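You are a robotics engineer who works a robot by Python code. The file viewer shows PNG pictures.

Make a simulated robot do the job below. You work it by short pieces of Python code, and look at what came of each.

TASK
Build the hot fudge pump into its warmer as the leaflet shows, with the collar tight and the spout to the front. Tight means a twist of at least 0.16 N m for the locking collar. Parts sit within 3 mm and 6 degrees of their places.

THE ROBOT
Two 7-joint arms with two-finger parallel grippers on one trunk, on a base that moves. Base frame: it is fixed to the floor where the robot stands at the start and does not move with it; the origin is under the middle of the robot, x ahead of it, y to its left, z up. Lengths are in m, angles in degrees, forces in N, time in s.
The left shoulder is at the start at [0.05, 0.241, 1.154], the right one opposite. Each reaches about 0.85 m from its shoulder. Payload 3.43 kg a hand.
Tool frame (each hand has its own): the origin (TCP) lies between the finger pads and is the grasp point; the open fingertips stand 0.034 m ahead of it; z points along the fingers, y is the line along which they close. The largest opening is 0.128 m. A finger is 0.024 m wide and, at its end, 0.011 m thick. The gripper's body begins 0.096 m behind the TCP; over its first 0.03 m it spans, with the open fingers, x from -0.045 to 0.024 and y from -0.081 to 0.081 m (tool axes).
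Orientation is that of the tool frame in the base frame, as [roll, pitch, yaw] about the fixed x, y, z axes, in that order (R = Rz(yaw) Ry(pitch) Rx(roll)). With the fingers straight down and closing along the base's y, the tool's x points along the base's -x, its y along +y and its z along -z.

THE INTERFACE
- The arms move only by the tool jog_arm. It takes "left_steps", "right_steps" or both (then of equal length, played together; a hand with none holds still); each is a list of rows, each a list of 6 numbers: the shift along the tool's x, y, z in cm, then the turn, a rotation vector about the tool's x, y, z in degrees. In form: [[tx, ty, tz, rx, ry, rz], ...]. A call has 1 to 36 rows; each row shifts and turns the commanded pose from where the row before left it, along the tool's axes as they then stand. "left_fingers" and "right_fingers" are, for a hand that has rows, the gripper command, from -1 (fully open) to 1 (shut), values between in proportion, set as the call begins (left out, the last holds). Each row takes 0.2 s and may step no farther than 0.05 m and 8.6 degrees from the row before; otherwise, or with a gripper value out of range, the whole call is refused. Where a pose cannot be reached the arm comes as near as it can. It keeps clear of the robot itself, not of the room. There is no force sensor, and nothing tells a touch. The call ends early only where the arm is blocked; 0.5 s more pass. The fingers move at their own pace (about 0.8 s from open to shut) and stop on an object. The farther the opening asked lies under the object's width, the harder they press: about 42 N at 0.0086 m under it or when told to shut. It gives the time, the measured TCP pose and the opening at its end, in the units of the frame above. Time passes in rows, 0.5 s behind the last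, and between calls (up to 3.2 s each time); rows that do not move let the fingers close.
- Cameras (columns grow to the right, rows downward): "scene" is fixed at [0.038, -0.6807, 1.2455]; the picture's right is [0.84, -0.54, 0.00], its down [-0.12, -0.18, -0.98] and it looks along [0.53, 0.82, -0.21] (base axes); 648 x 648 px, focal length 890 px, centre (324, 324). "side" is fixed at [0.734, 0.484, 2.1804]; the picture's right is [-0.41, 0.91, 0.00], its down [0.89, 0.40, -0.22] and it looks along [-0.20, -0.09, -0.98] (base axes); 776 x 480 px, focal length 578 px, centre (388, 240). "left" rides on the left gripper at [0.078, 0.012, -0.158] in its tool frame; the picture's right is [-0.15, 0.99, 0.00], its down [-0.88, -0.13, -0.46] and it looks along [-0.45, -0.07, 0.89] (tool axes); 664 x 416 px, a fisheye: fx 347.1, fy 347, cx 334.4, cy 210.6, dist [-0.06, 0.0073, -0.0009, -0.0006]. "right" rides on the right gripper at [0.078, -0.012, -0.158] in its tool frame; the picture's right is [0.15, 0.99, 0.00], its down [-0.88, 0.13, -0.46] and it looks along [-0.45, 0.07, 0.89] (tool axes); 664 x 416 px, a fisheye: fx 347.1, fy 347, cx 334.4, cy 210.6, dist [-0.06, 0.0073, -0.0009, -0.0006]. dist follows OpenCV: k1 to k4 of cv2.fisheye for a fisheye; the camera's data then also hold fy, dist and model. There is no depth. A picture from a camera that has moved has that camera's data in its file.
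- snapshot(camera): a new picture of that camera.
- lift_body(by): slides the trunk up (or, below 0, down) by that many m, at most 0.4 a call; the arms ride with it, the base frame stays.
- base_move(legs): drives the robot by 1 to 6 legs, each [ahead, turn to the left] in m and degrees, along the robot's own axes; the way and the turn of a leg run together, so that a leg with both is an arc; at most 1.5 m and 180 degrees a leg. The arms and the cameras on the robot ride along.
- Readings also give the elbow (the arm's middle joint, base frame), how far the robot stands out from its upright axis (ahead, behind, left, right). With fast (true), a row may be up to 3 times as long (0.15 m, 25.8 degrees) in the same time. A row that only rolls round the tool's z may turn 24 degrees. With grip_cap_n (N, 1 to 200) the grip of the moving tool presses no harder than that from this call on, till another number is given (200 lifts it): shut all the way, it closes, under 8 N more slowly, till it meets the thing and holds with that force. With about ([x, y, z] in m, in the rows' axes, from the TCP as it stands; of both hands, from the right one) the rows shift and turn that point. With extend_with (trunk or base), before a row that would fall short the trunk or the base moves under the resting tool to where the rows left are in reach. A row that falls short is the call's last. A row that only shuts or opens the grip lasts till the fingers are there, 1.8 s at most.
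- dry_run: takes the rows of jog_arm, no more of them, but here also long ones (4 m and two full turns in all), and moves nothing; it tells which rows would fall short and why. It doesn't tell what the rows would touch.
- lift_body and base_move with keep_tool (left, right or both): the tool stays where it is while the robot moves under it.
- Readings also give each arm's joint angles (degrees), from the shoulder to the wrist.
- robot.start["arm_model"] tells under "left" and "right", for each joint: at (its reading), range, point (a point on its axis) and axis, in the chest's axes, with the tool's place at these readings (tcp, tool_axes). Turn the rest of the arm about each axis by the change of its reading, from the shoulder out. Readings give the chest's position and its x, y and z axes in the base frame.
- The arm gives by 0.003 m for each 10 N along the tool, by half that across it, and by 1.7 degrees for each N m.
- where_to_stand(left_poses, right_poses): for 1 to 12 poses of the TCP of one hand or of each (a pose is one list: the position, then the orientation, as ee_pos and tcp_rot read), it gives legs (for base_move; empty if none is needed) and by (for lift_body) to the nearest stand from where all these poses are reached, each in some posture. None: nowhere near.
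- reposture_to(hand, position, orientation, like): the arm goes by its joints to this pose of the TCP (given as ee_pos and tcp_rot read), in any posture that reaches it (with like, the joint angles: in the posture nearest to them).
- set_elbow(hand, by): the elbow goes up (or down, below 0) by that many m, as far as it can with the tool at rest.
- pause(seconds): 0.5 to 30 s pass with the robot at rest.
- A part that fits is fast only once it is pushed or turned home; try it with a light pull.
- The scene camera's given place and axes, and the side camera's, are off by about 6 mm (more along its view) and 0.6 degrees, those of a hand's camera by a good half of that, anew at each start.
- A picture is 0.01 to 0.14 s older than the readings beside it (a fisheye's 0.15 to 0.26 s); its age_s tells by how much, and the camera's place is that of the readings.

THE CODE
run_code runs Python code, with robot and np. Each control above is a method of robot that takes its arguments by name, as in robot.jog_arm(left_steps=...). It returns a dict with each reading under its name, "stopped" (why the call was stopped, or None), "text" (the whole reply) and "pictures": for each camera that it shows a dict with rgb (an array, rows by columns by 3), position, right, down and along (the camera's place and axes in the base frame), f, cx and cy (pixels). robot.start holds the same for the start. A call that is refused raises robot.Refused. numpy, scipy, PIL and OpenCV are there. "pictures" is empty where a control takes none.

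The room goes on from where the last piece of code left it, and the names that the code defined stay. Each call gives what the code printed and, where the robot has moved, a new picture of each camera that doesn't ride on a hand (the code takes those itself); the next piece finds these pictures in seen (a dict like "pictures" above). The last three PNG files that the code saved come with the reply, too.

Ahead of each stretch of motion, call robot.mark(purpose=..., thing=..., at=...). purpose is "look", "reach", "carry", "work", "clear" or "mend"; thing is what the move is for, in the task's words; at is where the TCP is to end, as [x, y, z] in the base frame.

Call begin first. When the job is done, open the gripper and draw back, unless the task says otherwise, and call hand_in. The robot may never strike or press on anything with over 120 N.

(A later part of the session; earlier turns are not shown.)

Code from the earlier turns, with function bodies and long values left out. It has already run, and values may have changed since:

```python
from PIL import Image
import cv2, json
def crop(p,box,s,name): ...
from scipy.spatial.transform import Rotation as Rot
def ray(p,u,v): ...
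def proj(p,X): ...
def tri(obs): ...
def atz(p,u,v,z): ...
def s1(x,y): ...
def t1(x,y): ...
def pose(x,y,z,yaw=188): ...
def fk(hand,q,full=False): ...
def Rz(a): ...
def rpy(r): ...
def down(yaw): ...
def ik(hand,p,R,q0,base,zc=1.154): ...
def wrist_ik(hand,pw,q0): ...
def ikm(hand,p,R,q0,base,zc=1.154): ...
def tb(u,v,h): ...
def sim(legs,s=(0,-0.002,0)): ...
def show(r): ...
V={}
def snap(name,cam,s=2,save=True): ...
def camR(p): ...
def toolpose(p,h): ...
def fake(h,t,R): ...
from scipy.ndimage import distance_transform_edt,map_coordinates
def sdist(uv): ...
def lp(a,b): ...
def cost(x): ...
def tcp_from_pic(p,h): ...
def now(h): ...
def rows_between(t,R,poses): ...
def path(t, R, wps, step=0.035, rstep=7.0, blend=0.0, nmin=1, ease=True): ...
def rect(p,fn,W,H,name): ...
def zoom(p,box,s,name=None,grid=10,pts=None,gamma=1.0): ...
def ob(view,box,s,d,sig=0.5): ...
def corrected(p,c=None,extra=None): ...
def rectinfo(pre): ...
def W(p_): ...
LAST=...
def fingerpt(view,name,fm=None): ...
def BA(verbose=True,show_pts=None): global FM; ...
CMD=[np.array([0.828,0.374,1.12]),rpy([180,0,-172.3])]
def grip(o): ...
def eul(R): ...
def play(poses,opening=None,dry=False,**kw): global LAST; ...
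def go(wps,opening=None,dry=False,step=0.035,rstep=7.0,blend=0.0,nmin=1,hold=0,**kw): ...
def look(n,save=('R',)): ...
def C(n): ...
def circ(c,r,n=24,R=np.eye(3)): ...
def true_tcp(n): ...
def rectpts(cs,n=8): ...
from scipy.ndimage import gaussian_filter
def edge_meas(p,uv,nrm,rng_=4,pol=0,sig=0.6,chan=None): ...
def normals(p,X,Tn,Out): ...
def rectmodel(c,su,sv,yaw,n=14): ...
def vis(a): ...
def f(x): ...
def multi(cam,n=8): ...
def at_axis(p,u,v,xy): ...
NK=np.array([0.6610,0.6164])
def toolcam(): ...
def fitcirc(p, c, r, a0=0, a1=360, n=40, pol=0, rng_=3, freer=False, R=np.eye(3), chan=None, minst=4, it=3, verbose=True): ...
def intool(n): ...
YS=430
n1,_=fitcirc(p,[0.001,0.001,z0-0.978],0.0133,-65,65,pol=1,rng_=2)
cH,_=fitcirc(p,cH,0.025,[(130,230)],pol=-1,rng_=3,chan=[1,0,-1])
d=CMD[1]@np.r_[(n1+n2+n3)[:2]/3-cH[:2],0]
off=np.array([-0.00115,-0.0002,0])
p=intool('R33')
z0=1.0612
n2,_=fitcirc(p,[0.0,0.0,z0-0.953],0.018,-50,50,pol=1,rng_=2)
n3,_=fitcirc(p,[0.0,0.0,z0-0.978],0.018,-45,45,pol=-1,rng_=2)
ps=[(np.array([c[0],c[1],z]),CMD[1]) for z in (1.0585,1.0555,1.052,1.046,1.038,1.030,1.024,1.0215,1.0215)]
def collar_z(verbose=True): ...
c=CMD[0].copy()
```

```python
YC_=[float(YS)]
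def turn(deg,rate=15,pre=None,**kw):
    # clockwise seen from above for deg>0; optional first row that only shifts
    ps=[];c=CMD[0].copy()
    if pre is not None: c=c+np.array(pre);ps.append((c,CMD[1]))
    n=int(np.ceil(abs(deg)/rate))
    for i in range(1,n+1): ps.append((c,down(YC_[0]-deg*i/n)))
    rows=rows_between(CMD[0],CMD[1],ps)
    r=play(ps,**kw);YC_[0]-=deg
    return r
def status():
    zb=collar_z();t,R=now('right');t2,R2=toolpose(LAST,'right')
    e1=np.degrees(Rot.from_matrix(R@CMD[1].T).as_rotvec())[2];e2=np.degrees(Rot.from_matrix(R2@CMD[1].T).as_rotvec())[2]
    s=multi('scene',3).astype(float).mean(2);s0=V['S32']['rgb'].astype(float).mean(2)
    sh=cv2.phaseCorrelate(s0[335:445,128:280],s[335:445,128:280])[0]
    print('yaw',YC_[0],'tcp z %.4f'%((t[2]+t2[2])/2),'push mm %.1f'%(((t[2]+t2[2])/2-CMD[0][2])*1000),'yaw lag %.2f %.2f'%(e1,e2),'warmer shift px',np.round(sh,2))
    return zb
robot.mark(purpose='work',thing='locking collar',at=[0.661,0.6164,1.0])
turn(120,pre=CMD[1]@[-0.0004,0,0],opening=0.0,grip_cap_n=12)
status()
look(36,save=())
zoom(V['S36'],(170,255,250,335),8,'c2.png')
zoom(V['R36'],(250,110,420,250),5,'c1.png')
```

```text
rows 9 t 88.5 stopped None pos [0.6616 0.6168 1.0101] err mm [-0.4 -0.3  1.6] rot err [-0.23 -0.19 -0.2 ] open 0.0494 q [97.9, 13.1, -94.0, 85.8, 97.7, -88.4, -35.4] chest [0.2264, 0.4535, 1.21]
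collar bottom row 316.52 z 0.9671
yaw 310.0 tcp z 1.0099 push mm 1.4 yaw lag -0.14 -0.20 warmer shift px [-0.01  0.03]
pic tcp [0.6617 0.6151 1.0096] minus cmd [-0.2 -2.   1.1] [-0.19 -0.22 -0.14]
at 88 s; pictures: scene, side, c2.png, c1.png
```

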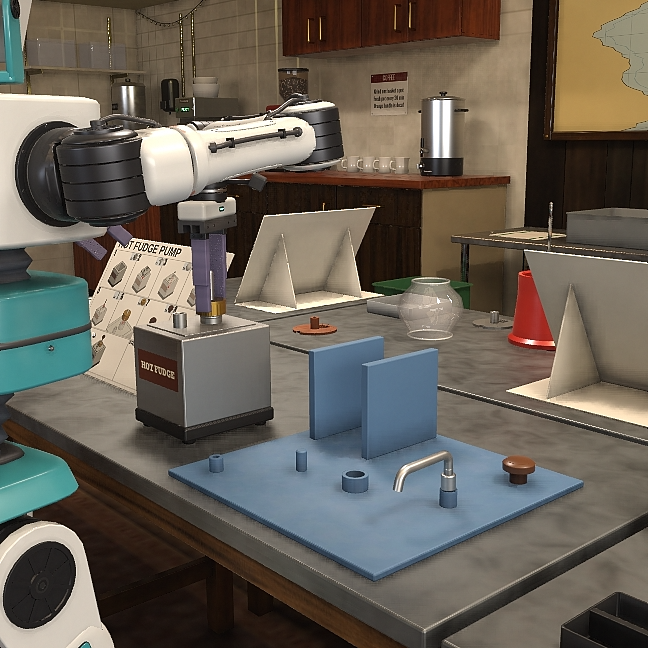

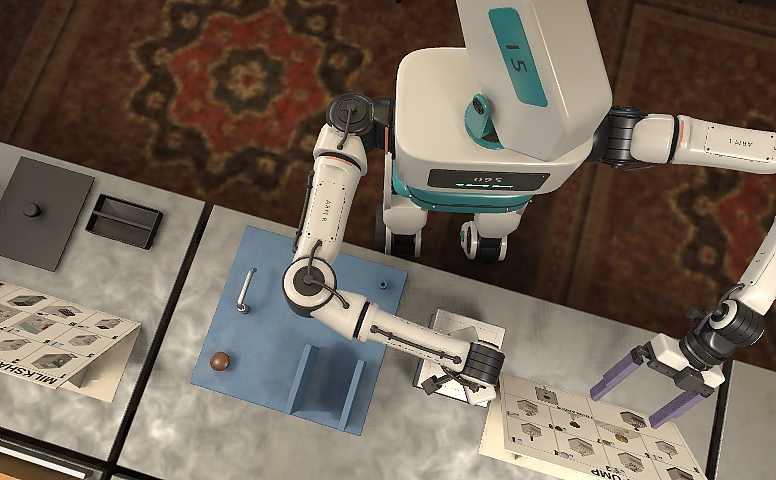

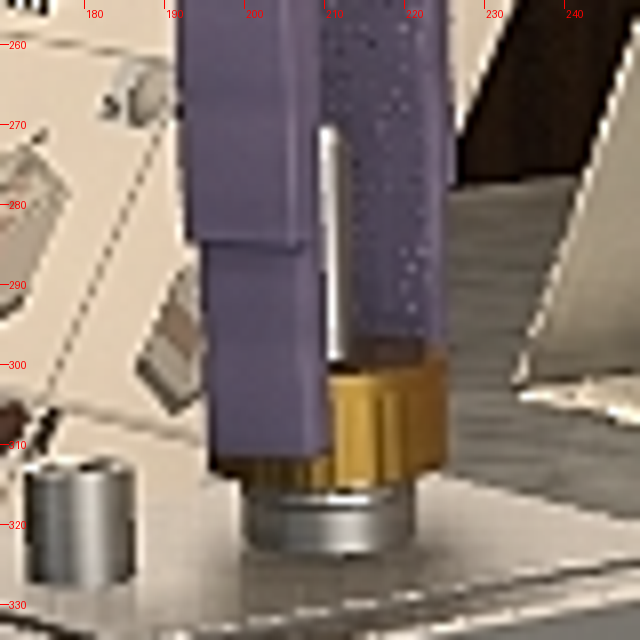

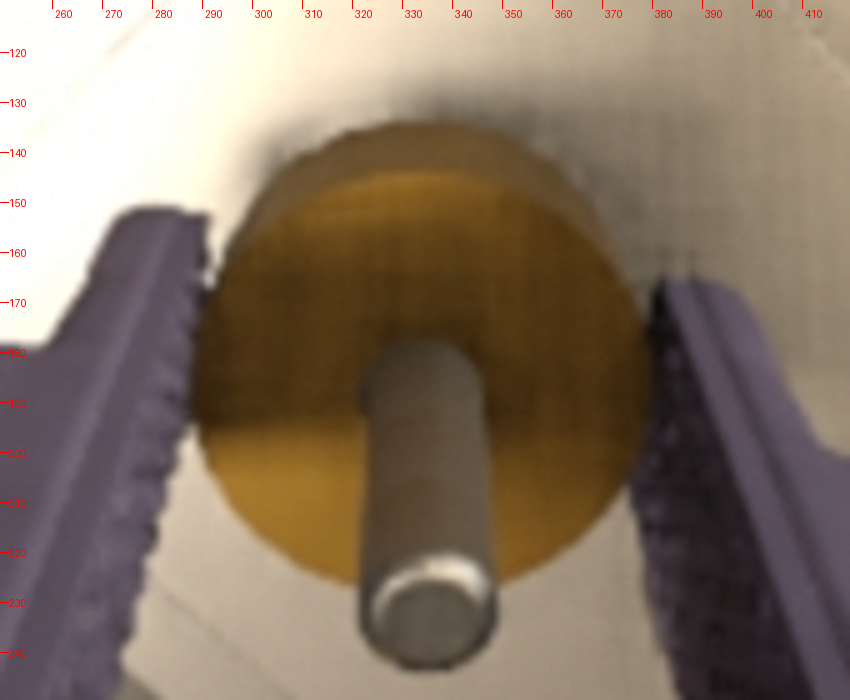

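```python
def collar_z(verbose=True,rgb=None):
    q=corrected(V['S0']);q['rgb']=multi('scene',4) if rgb is None else rgb
    im=q['rgb'].astype(float);y=(im[...,1]-im[...,2])/(im.sum(2)+30)
    d=NK-q['position'][:2];a0=np.arctan2(-d[1],-d[0]);zs=[]
    for a in a0+np.radians(np.arange(-55,56,5)):
        xy=NK+0.025*np.array([np.cos(a),np.sin(a)]);zz=np.arange(0.950,0.99,0.0001)
        uv=proj(q,np.c_[np.tile(xy,(len(zz),1)),zz]);pr=map_coordinates(y,[uv[:,1],uv[:,0]],order=1)
        g=gaussian_filter(pr,4);dd=np.gradient(g);i=np.argmax(dd[:300])
        if pr[min(i+25,len(pr)-1)]>0.12: zs.append(zz[i])
    zb=np.median(zs) if zs else np.nan
    if verbose: print('collar bottom z %.4f n %d sd %.2f'%(zb,len(zs),np.std(zs)*1000))
    return zb
for n in('S34','S35','S36'): collar_z(rgb=V[n]['rgb'])
turn(100,pre=[0,0,-0.0012],opening=0.0,grip_cap_n=7)
status()
look(37,save=())
zoom(V['S37'],(170,255,250,335),8,'c2.png')
zoom(V['R37'],(250,110,420,250),5,'c1.png')
```

```text
collar bottom z 0.9799 n 20 sd 0.22
collar bottom z 0.9701 n 21 sd 0.44
collar bottom z 0.9687 n 21 sd 0.75
rows 8 t 90.4 stopped None pos [0.6604 0.6162 1.0078] err mm [-1.6 -0.9  0.5] rot err [-0.01  0.22 -0.2 ] open 0.0497 q [101.9, 12.5, -99.4, 85.6, 102.4, -84.3, 63.7] chest [0.226, 0.4521, 1.2116]
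collar bottom z 0.9677 n 23 sd 0.69
yaw 210.0 tcp z 1.0082 push mm 0.9 yaw lag -0.09 -0.20 warmer shift px [-0.    0.07]
pic tcp [0.661  0.6156 1.0086] minus cmd [-0.9 -1.5  1.3] [-0.08  0.24 -0.09]
at 90 s; pictures: scene, side, c2.png, c1.png
```

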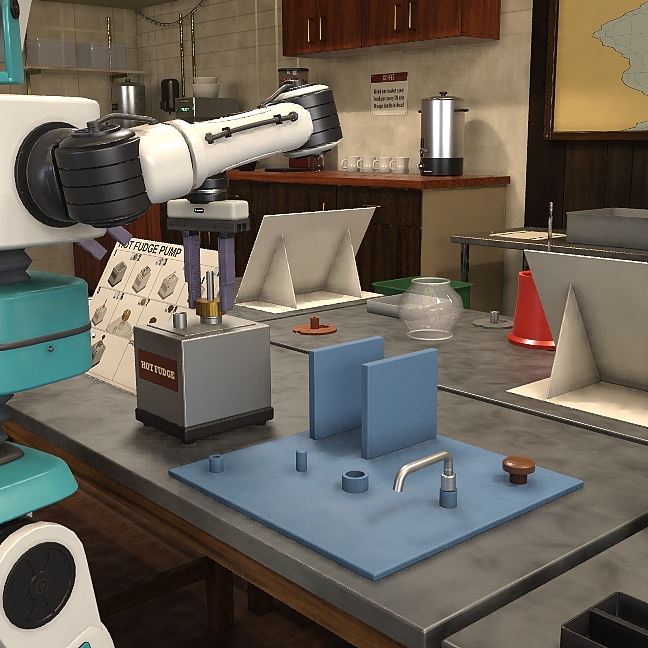

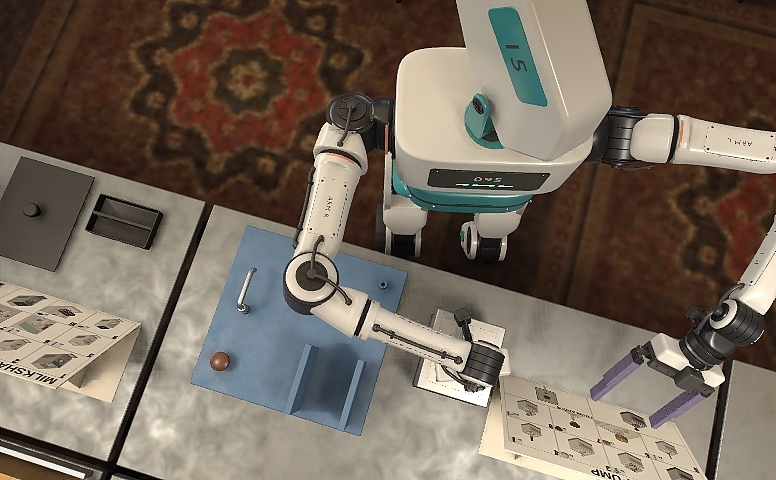

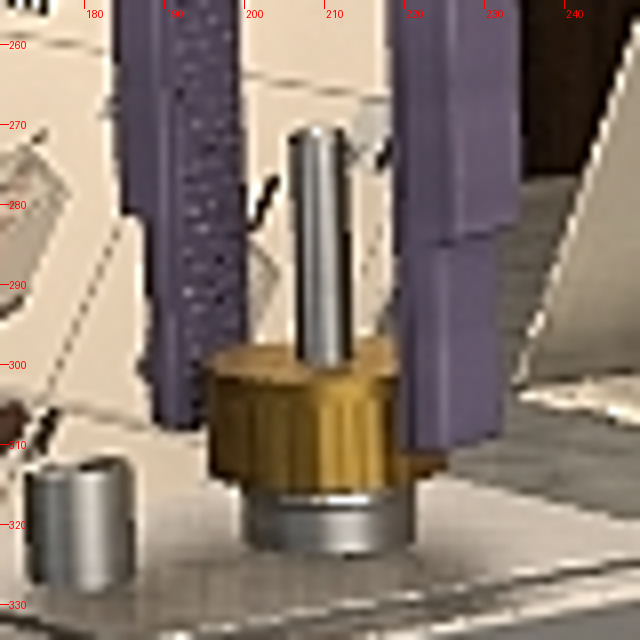

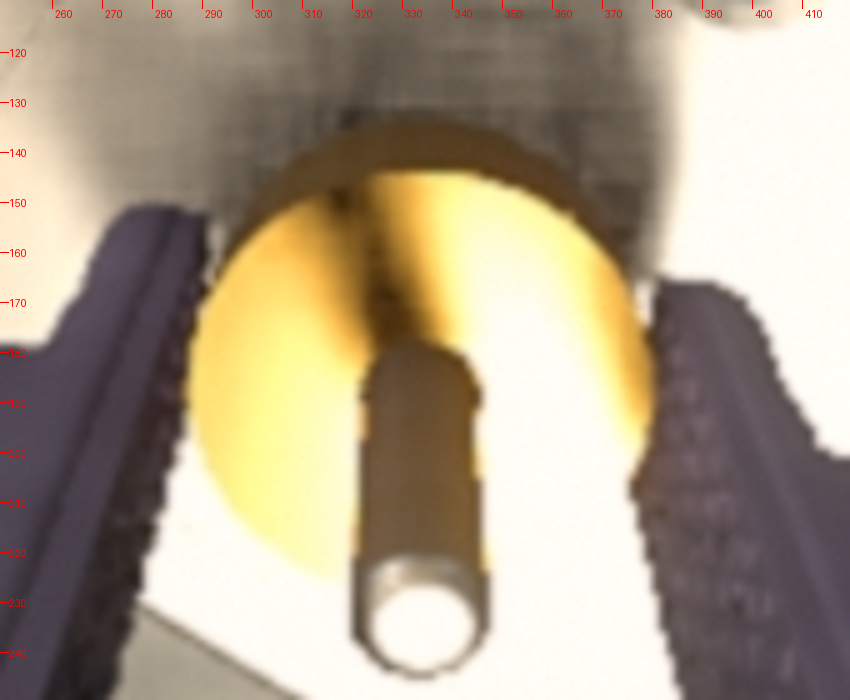

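```python
turn(100,pre=[0,0,-0.0016])
status()
look(38,save=())
zoom(V['S38'],(170,255,250,335),8,'c2.png')
zoom(V['R38'],(250,110,420,250),5,'c1.png')
```

```text
rows 8 t 92.3 stopped None pos [0.661  0.6174 1.006 ] err mm [-1.   0.3  0.3] rot err [ 0.28  0.1  -0.2 ] open 0.0495 q [107.6, 11.4, -106.7, 85.7, 108.6, -78.6, 162.3] chest [0.2262, 0.454, 1.2077]
collar bottom z 0.9671 n 21 sd 0.68
yaw 110.0 tcp z 1.0073 push mm 1.6 yaw lag -0.33 -0.20 warmer shift px [-0.02  0.02]
pic tcp [0.6611 0.6173 1.0086] minus cmd [-0.8  0.2  2.9] [ 0.2  -0.02 -0.33]
at 92 s; pictures: scene, side, c2.png, c1.png
```

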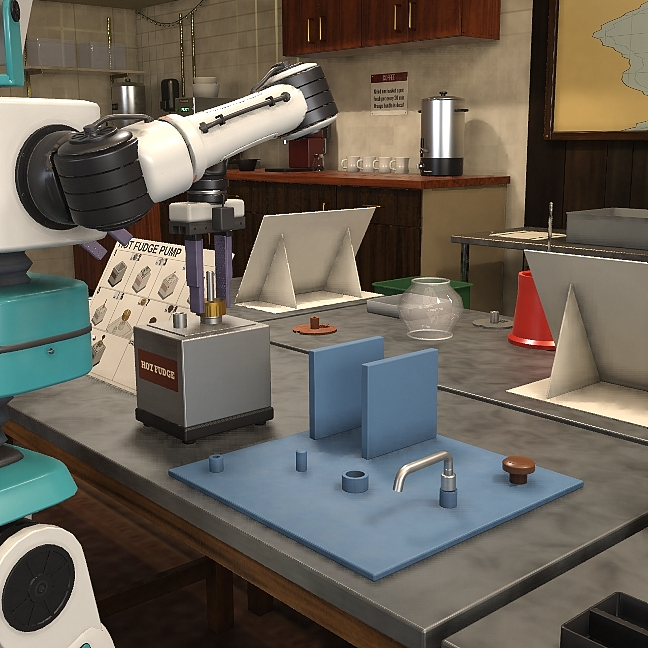

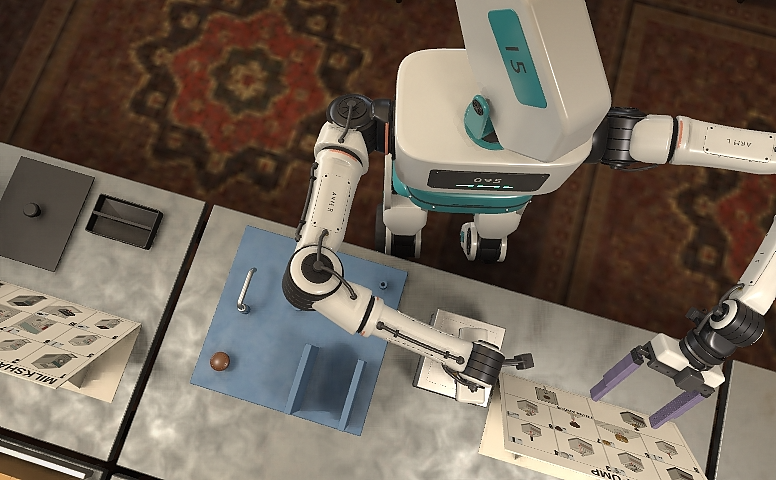

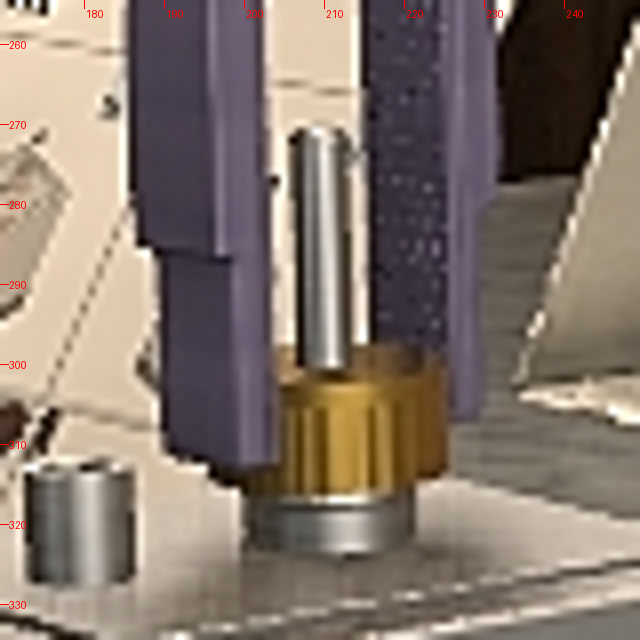

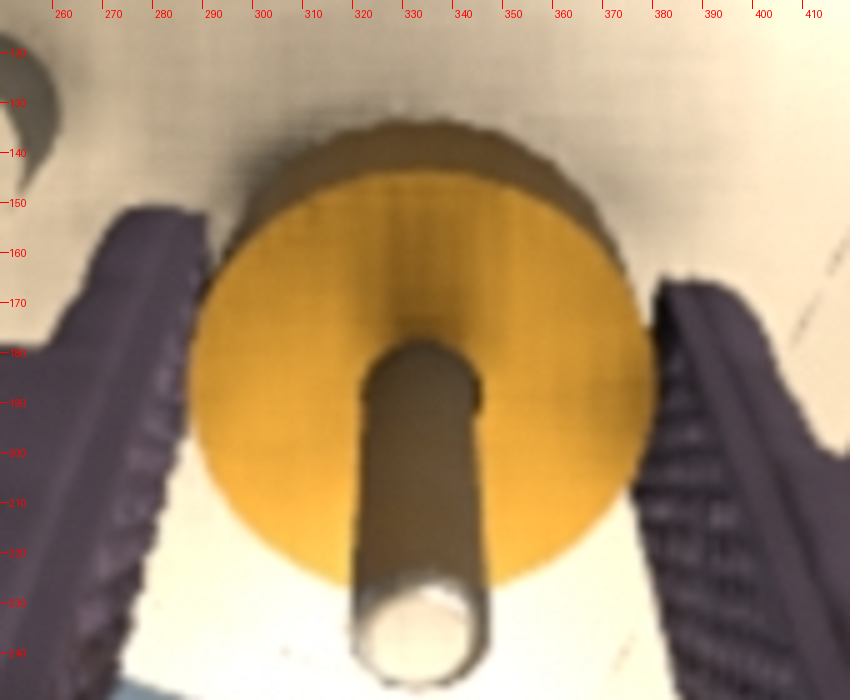

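```python
import matplotlib;matplotlib.use('Agg')
```

```text
Traceback (most recent call last):
  File "code60", line 2, in <module>
    import matplotlib;matplotlib.use('Agg')
    ^^^^^^^^^^^^^^^^^
ModuleNotFoundError: No module named 'matplotlib'
at 92 s; pictures: none, as the robot has not moved
```

```python
def unroll(n,zb=0.0415,rgb=None):
    p=intool(n)
    if rgb is not None: p['rgb']=rgb
    a=np.radians(np.linspace(-70,70,700));r=np.linspace(0.0275,0.0205,90)
    A,Rr=np.meshgrid(a,r);X=np.c_[-0.0004+(Rr*np.cos(A)).ravel(),(Rr*np.sin(A)).ravel(),np.full(A.size,zb)]
    uv=proj(p,X).astype(np.float32)
    return cv2.remap(p['rgb'],uv[:,0].reshape(A.shape),uv[:,1].reshape(A.shape),cv2.INTER_CUBIC)
ims=[unroll(n) for n in('R32','R33','R35','R36','R37','R38')]
im=np.vstack([np.pad(i,((0,6),(0,0),(0,0))) for i in ims]);Image.fromarray(im).resize((1400,im.shape[0]*2),Image.BICUBIC).save('c1.png')
```

```text
at 92 s; pictures: c1.png
```

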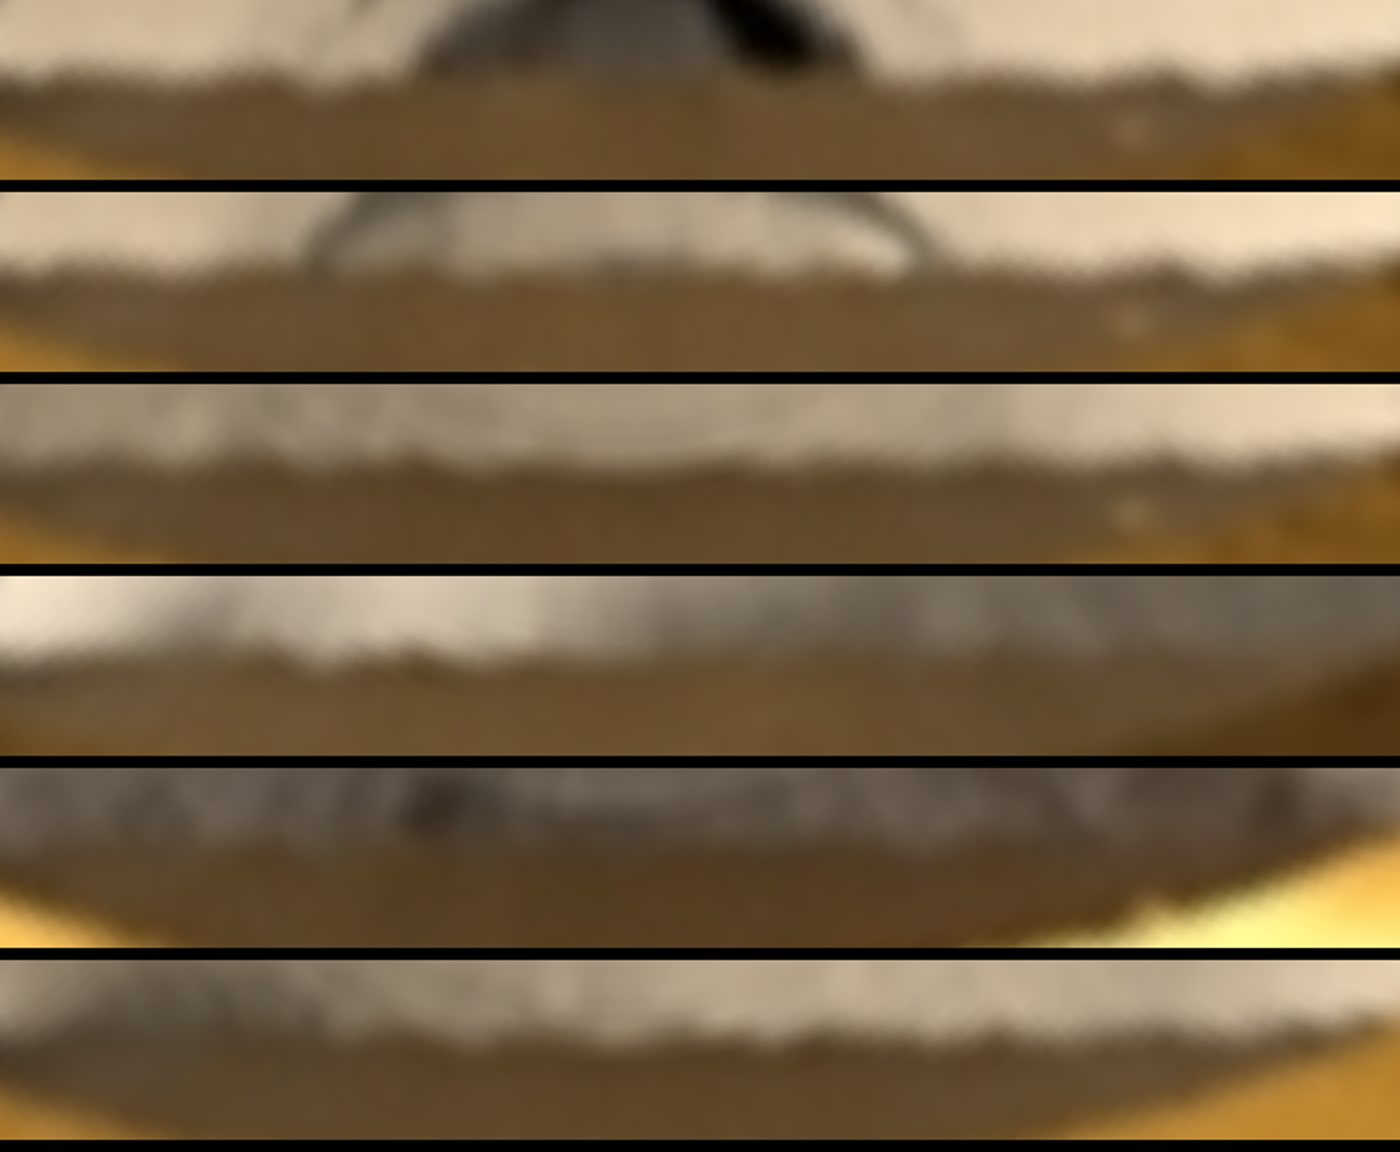

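```python
def regrip(back,cap=7,dz=0.0):
    play([(CMD[0],CMD[1])],opening=0.058)
    assert LAST['right_opening']>0.055
    turn(-back,rate=23)
    play([(CMD[0],CMD[1])],opening=0.0,grip_cap_n=cap)
regrip(322)
status()
look(39,save=())
zoom(V['S39'],(170,255,250,335),8,'c2.png')
zoom(V['R39'],(250,110,420,250),5,'c1.png')
p=intool('R39');_=fitcirc(p,[-0.0004,0,CMD[0][2]-0.991],0.025,[(130,160),(200,230),(-50,50)],pol=-1,freer=True,rng_=3,chan=[1,0,-1])
```

```text
rows 1 t 93.6 stopped None pos [0.6608 0.6165 1.0052] err mm [-1.2 -0.6 -0.5] rot err [0.25 0.2  0.  ] open 0.0565 q [107.4, 11.4, -106.7, 85.6, 108.5, -78.7, 162.0] chest [0.2264, 0.454, 1.2077]
rows 14 t 97.0 stopped None pos [0.6622 0.616  1.0061] err mm [ 0.2 -1.1  0.4] rot err [-0.32 -0.    0.1 ] open 0.0585 q [95.1, 13.0, -91.0, 85.5, 94.9, -90.7, -157.5] chest [0.226, 0.454, 1.21]
rows 1 t 98.2 stopped None pos [0.6619 0.616  1.006 ] err mm [-0.1 -1.1  0.3] rot err [-0.29  0.09  0.1 ] open 0.0493 q [95.0, 13.0, -91.0, 85.5, 94.9, -90.7, -157.5] chest [0.2259, 0.454, 1.21]
collar bottom z 0.9671 n 23 sd 0.52
yaw 432.0 tcp z 1.0056 push mm -0.1 yaw lag 0.12 0.10 warmer shift px [-0.01  0.03]
pic tcp [0.6619 0.6166 1.0053] minus cmd [-0.1 -0.5 -0.4] [-0.17  0.08  0.12]
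circle [ 0.51 -0.06 14.7 ] r 24.88 n 19 / 20 res 0.13
at 98 s; pictures: scene, side, c2.png, c1.png
```

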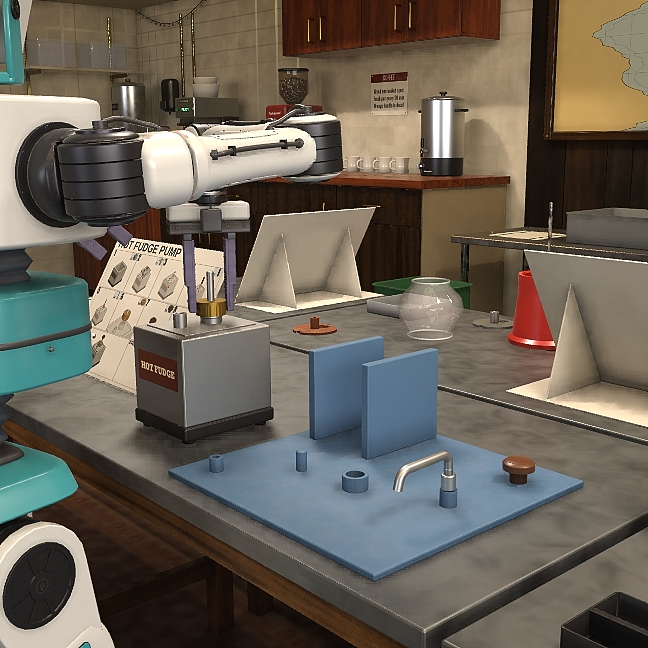

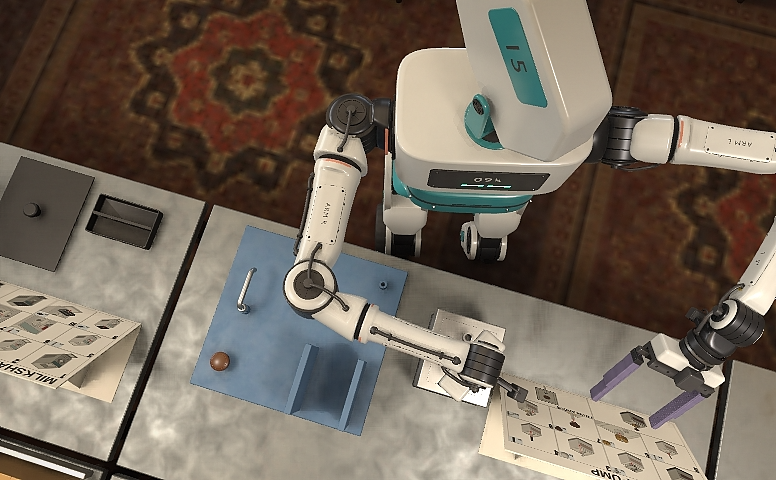

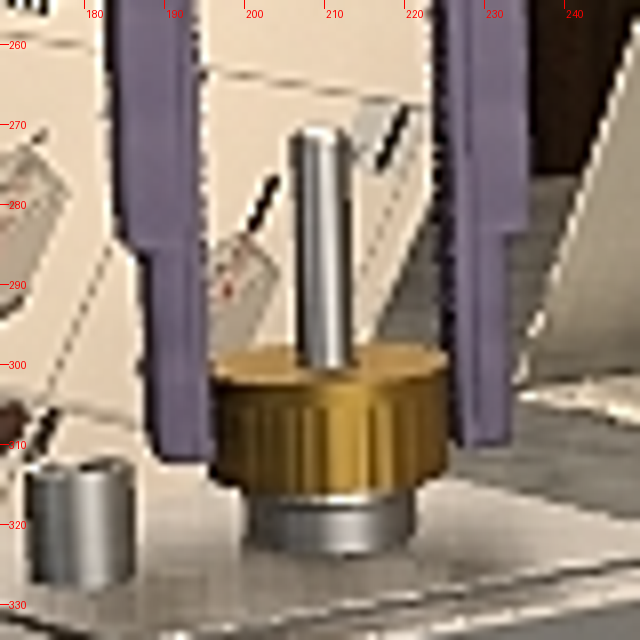

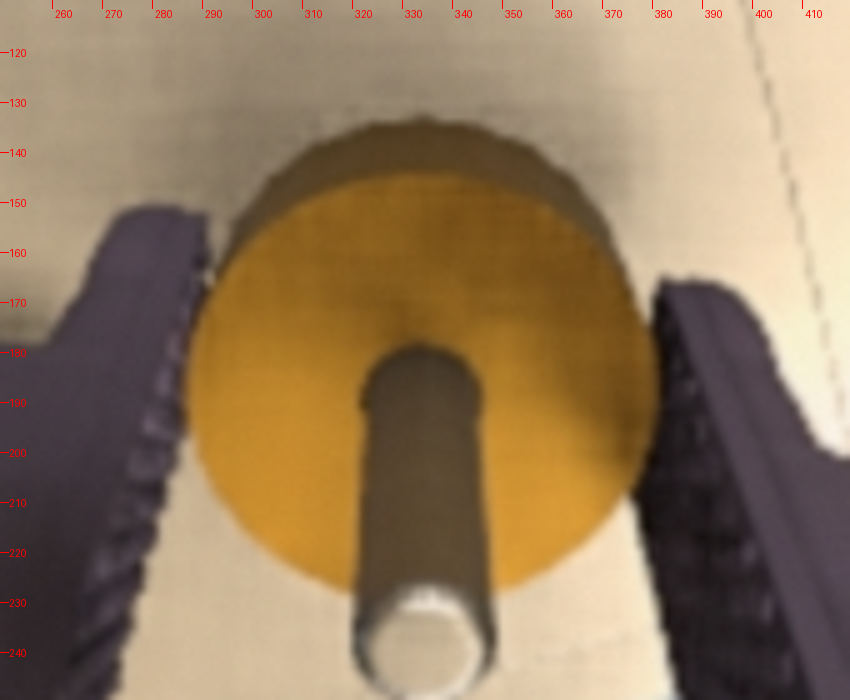

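```python
turn(160,rate=18,pre=[0,0,-0.0014])
status()
look(40,save=())
zoom(V['S40'],(170,255,250,335),8,'c2.png')
ims=[unroll(n,0.039) for n in('R39','R40')]
im=np.vstack([np.pad(i,((0,6),(0,0),(0,0))) for i in ims]);Image.fromarray(im).resize((1400,im.shape[0]*2),Image.BICUBIC).save('c1.png')
```

```text
rows 10 t 100.6 stopped None pos [0.6607 0.6169 1.0042] err mm [-1.3 -0.2 -0.1] rot err [ 0.1 -0.1 -0.3] open 0.0493 q [99.4, 13.0, -96.6, 86.0, 99.4, -86.1, 2.5] chest [0.2252, 0.453, 1.2076]
collar bottom z 0.9666 n 20 sd 0.86
yaw 272.0 tcp z 1.0045 push mm 0.2 yaw lag -0.15 -0.30 warmer shift px [-0.02  0.05]
pic tcp [0.6601 0.6166 1.0048] minus cmd [-1.9 -0.5  0.5] [ 0.07 -0.06 -0.15]
at 101 s; pictures: scene, side, c2.png, c1.png
```

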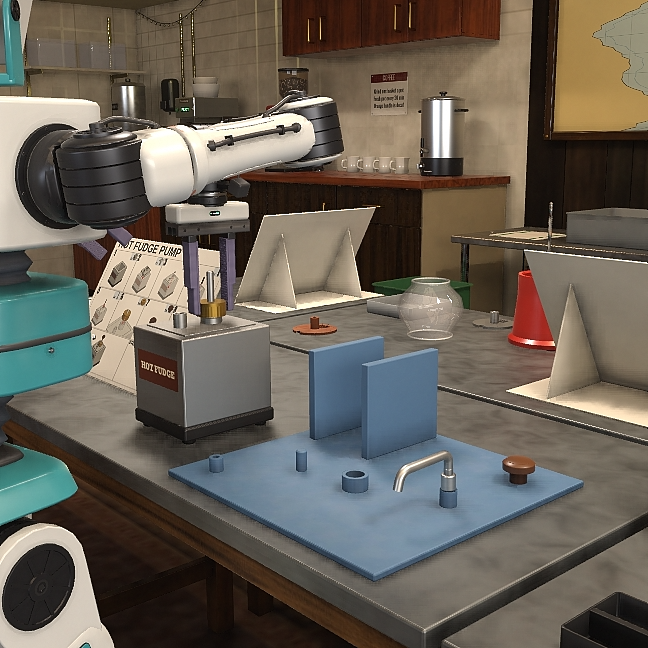

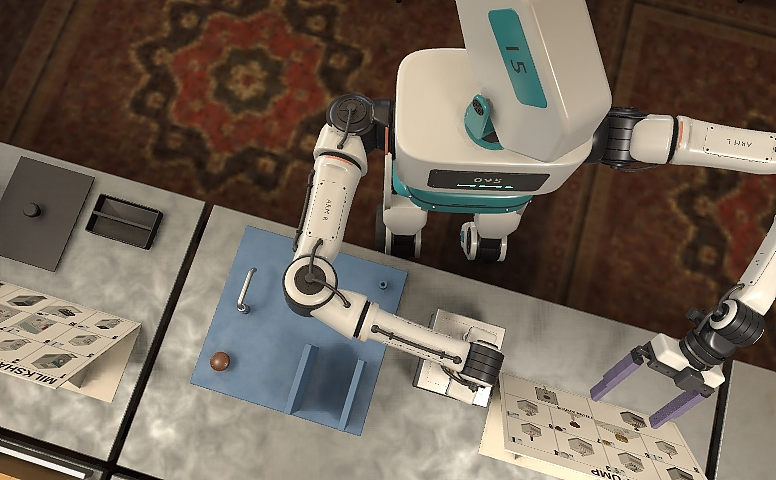

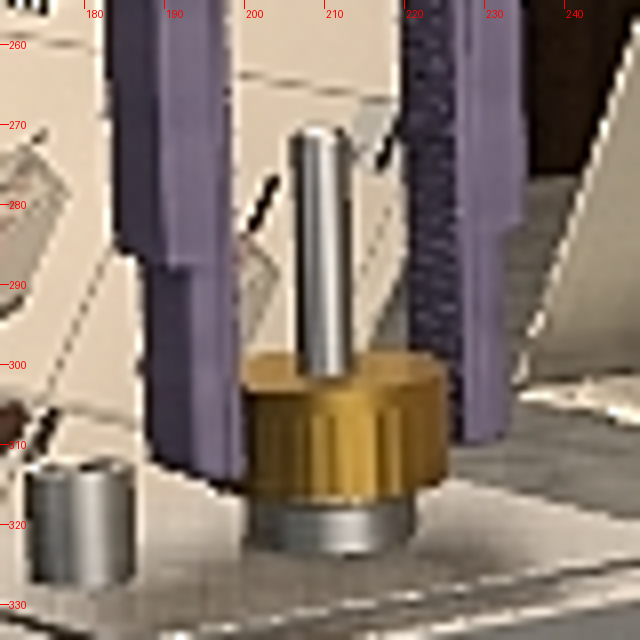

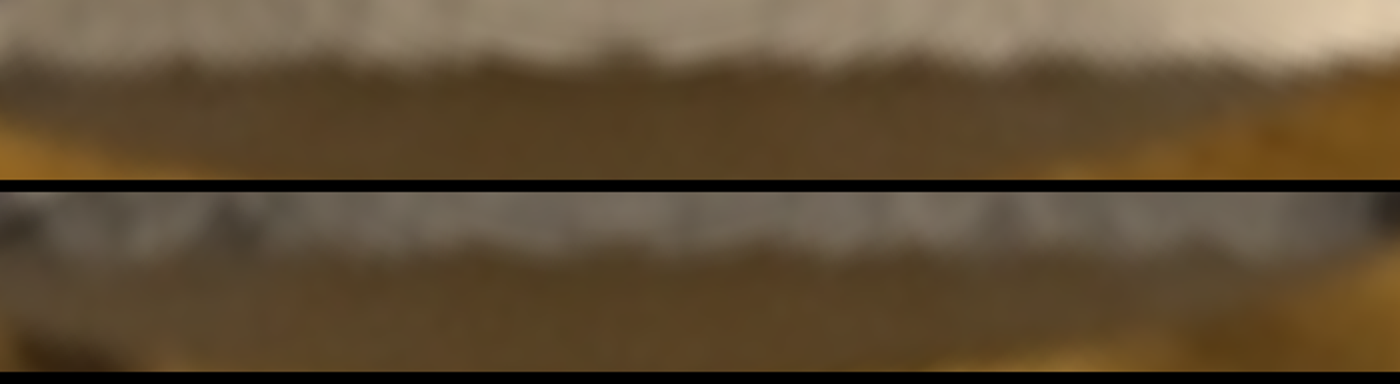

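```python
def ribs(names,zb=0.039):
    ims=[unroll(n,zb) for n in names]
    im=np.vstack([np.pad(i,((0,6),(0,0),(0,0))) for i in ims]);Image.fromarray(im).resize((1400,im.shape[0]*2),Image.BICUBIC).save('c1.png')
turn(162,rate=18,pre=[0,0,-0.0016])
status()
look(41,save=())
zoom(V['S41'],(170,255,250,335),8,'c2.png')
ribs(['R39','R40','R41'])
```

```text
rows 10 t 103.1 stopped None pos [0.6604 0.6164 1.0028] err mm [-1.6 -0.7  0.1] rot err [-0.13  0.06 -0.1 ] open 0.0493 q [106.7, 11.2, -106.6, 85.6, 107.8, -78.8, 162.2] chest [0.2252, 0.453, 1.2076]
collar bottom z 0.9647 n 17 sd 0.63
yaw 110.0 tcp z 1.0024 push mm -0.3 yaw lag -0.01 -0.10 warmer shift px [-0.01  0.03]
pic tcp [0.6608 0.6163 1.002 ] minus cmd [-1.1 -0.8 -0.7] [-0.14  0.05 -0.01]
at 103 s; pictures: scene, side, c2.png, c1.png
```

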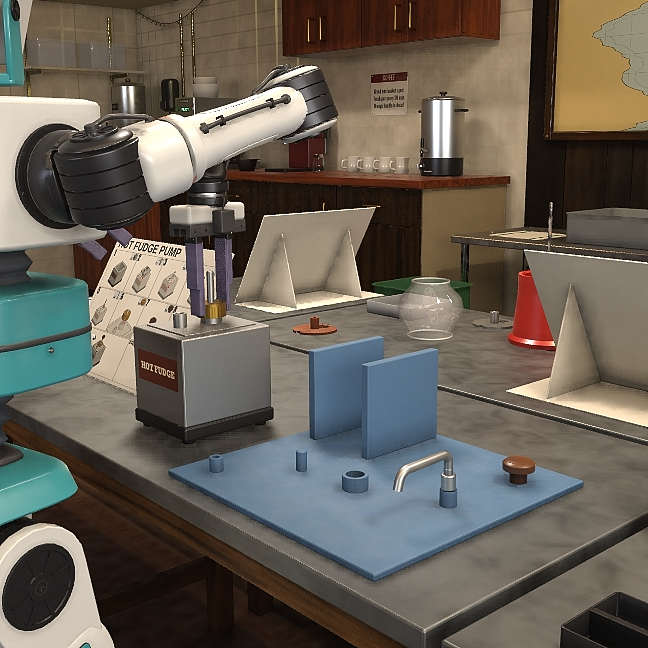

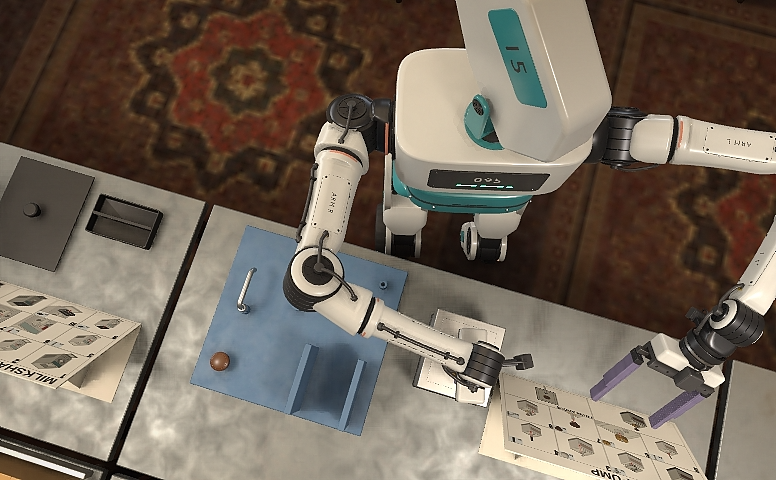

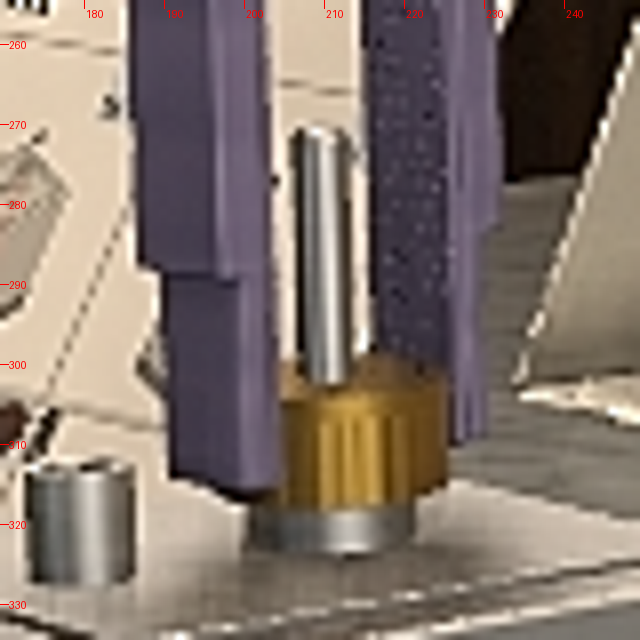

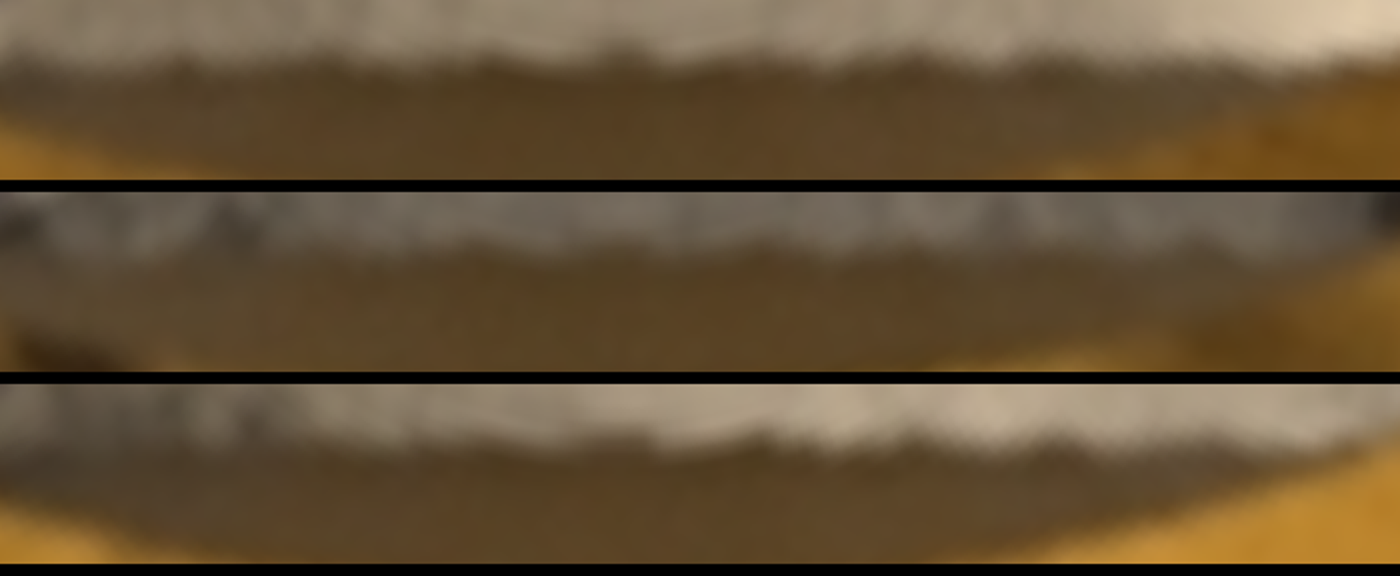

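```python
regrip(322)
look(42,save=())
turn(115,rate=17,pre=[0,0,-0.0012])
status()
look(43,save=())
zoom(V['S43'],(170,255,250,335),8,'c2.png')
ribs(['R41','R42','R43'])
```

```text
rows 1 t 103.8 stopped None pos [0.6604 0.6164 1.0028] err mm [-1.6 -0.7  0.1] rot err [-0.13  0.06 -0.1 ] open 0.0584 q [106.7, 11.2, -106.6, 85.6, 107.8, -78.8, 162.3] chest [0.2252, 0.453, 1.2079]
rows 14 t 107.0 stopped None pos [0.66   0.6166 1.0026] err mm [-2.  -0.5 -0.1] rot err [-0.16 -0.16  0.  ] open 0.0584 q [95.2, 13.0, -91.1, 85.7, 94.9, -90.6, -157.3] chest [0.2265, 0.4529, 1.2059]
rows 1 t 108.2 stopped None pos [0.6602 0.6167 1.0027] err mm [-1.8 -0.4  0. ] rot err [-0.25 -0.13 -0.1 ] open 0.049 q [95.1, 12.9, -91.1, 85.5, 94.9, -90.7, -157.3] chest [0.2264, 0.4528, 1.2059]
pic tcp [0.6604 0.6173 1.0031] minus cmd [-1.6  0.3  0.4] [-0.13 -0.25 -0.01]
rows 8 t 110.3 stopped None pos [0.6607 0.6157 1.0009] err mm [-1.3 -1.4 -0.6] rot err [ 0.06  0.36 -0.1 ] open 0.049 q [97.1, 13.1, -94.5, 85.7, 97.4, -87.5, -42.7] chest [0.2261, 0.4538, 1.2108]
collar bottom z 0.9637 n 10 sd 0.70
yaw 317.0 tcp z 1.0014 push mm -0.1 yaw lag -0.09 -0.10 warmer shift px [0.01 0.04]
pic tcp [0.6618 0.6168 1.002 ] minus cmd [-0.2 -0.3  0.5] [ 0.1   0.17 -0.09]
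at 110 s; pictures: scene, side, c2.png, c1.png
```

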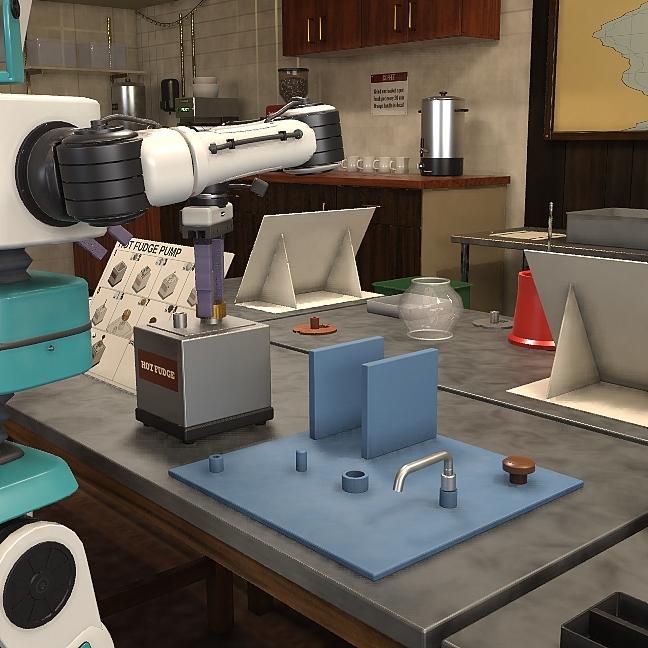

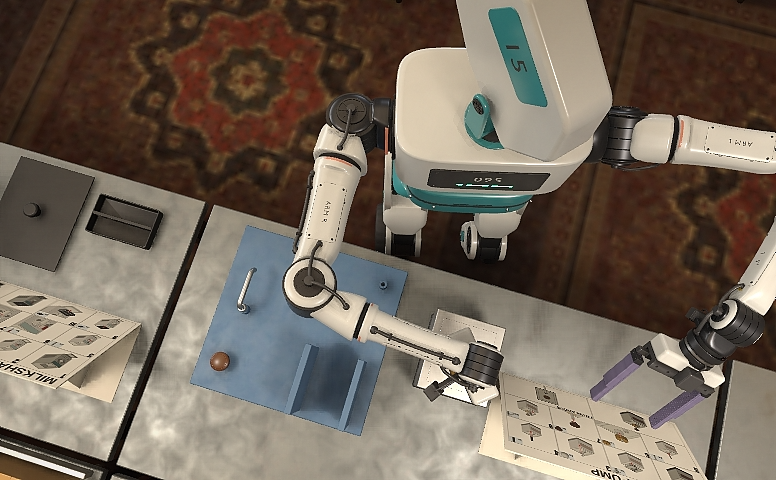

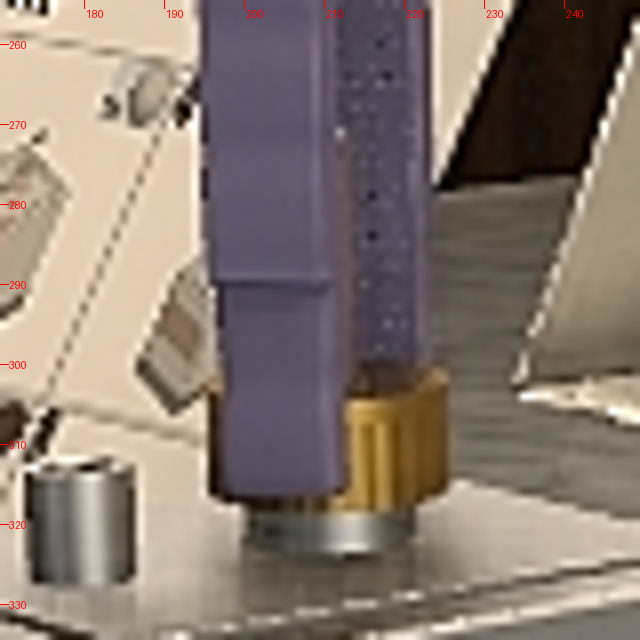

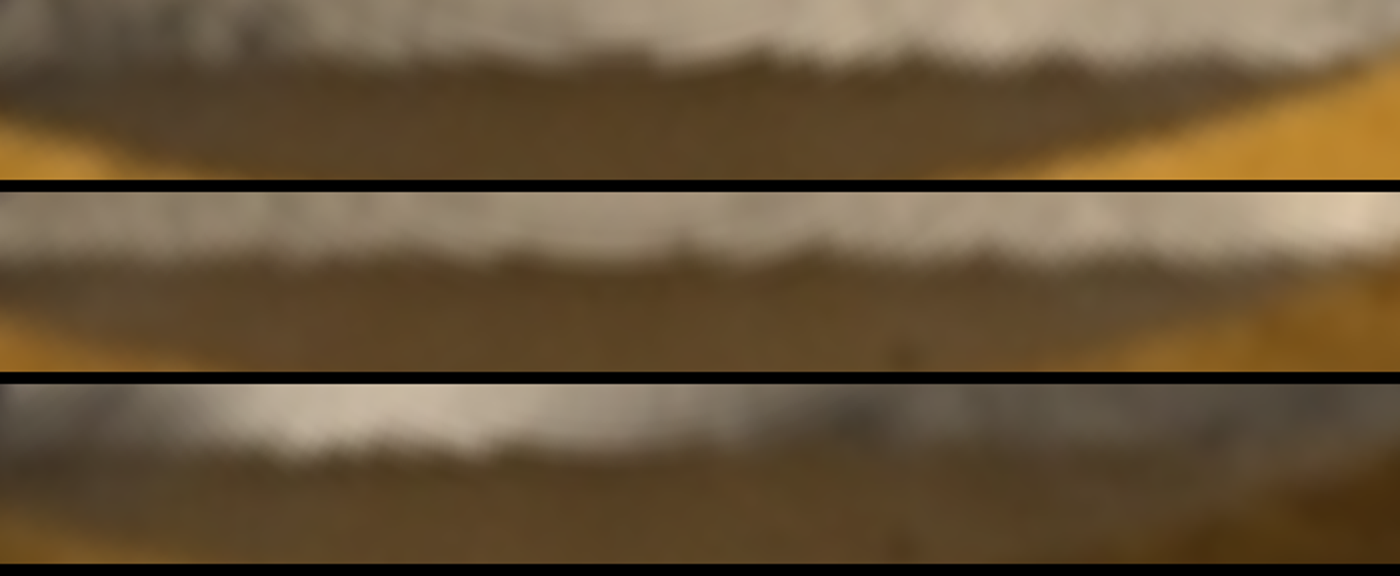

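```python
turn(105,rate=15,pre=[0,0,-0.001])
status()
look(44,save=())
zoom(V['S44'],(170,255,250,335),8,'c2.png')
ribs(['R42','R43','R44'])
```

```text
rows 8 t 112.2 stopped None pos [0.6617 0.6168 1.0002] err mm [-0.3 -0.3 -0.3] rot err [-0.02  0.22 -0.3 ] open 0.049 q [101.0, 12.5, -99.1, 85.5, 101.4, -84.4, 61.9] chest [0.2267, 0.4536, 1.2063]
collar bottom z 0.9631 n 18 sd 0.52
yaw 212.0 tcp z 0.9999 push mm -0.6 yaw lag -0.33 -0.30 warmer shift px [-0.01  0.05]
pic tcp [0.6614 0.617  0.9996] minus cmd [-0.5 -0.1 -0.9] [-0.14  0.23 -0.33]
at 112 s; pictures: scene, side, c2.png, c1.png
```

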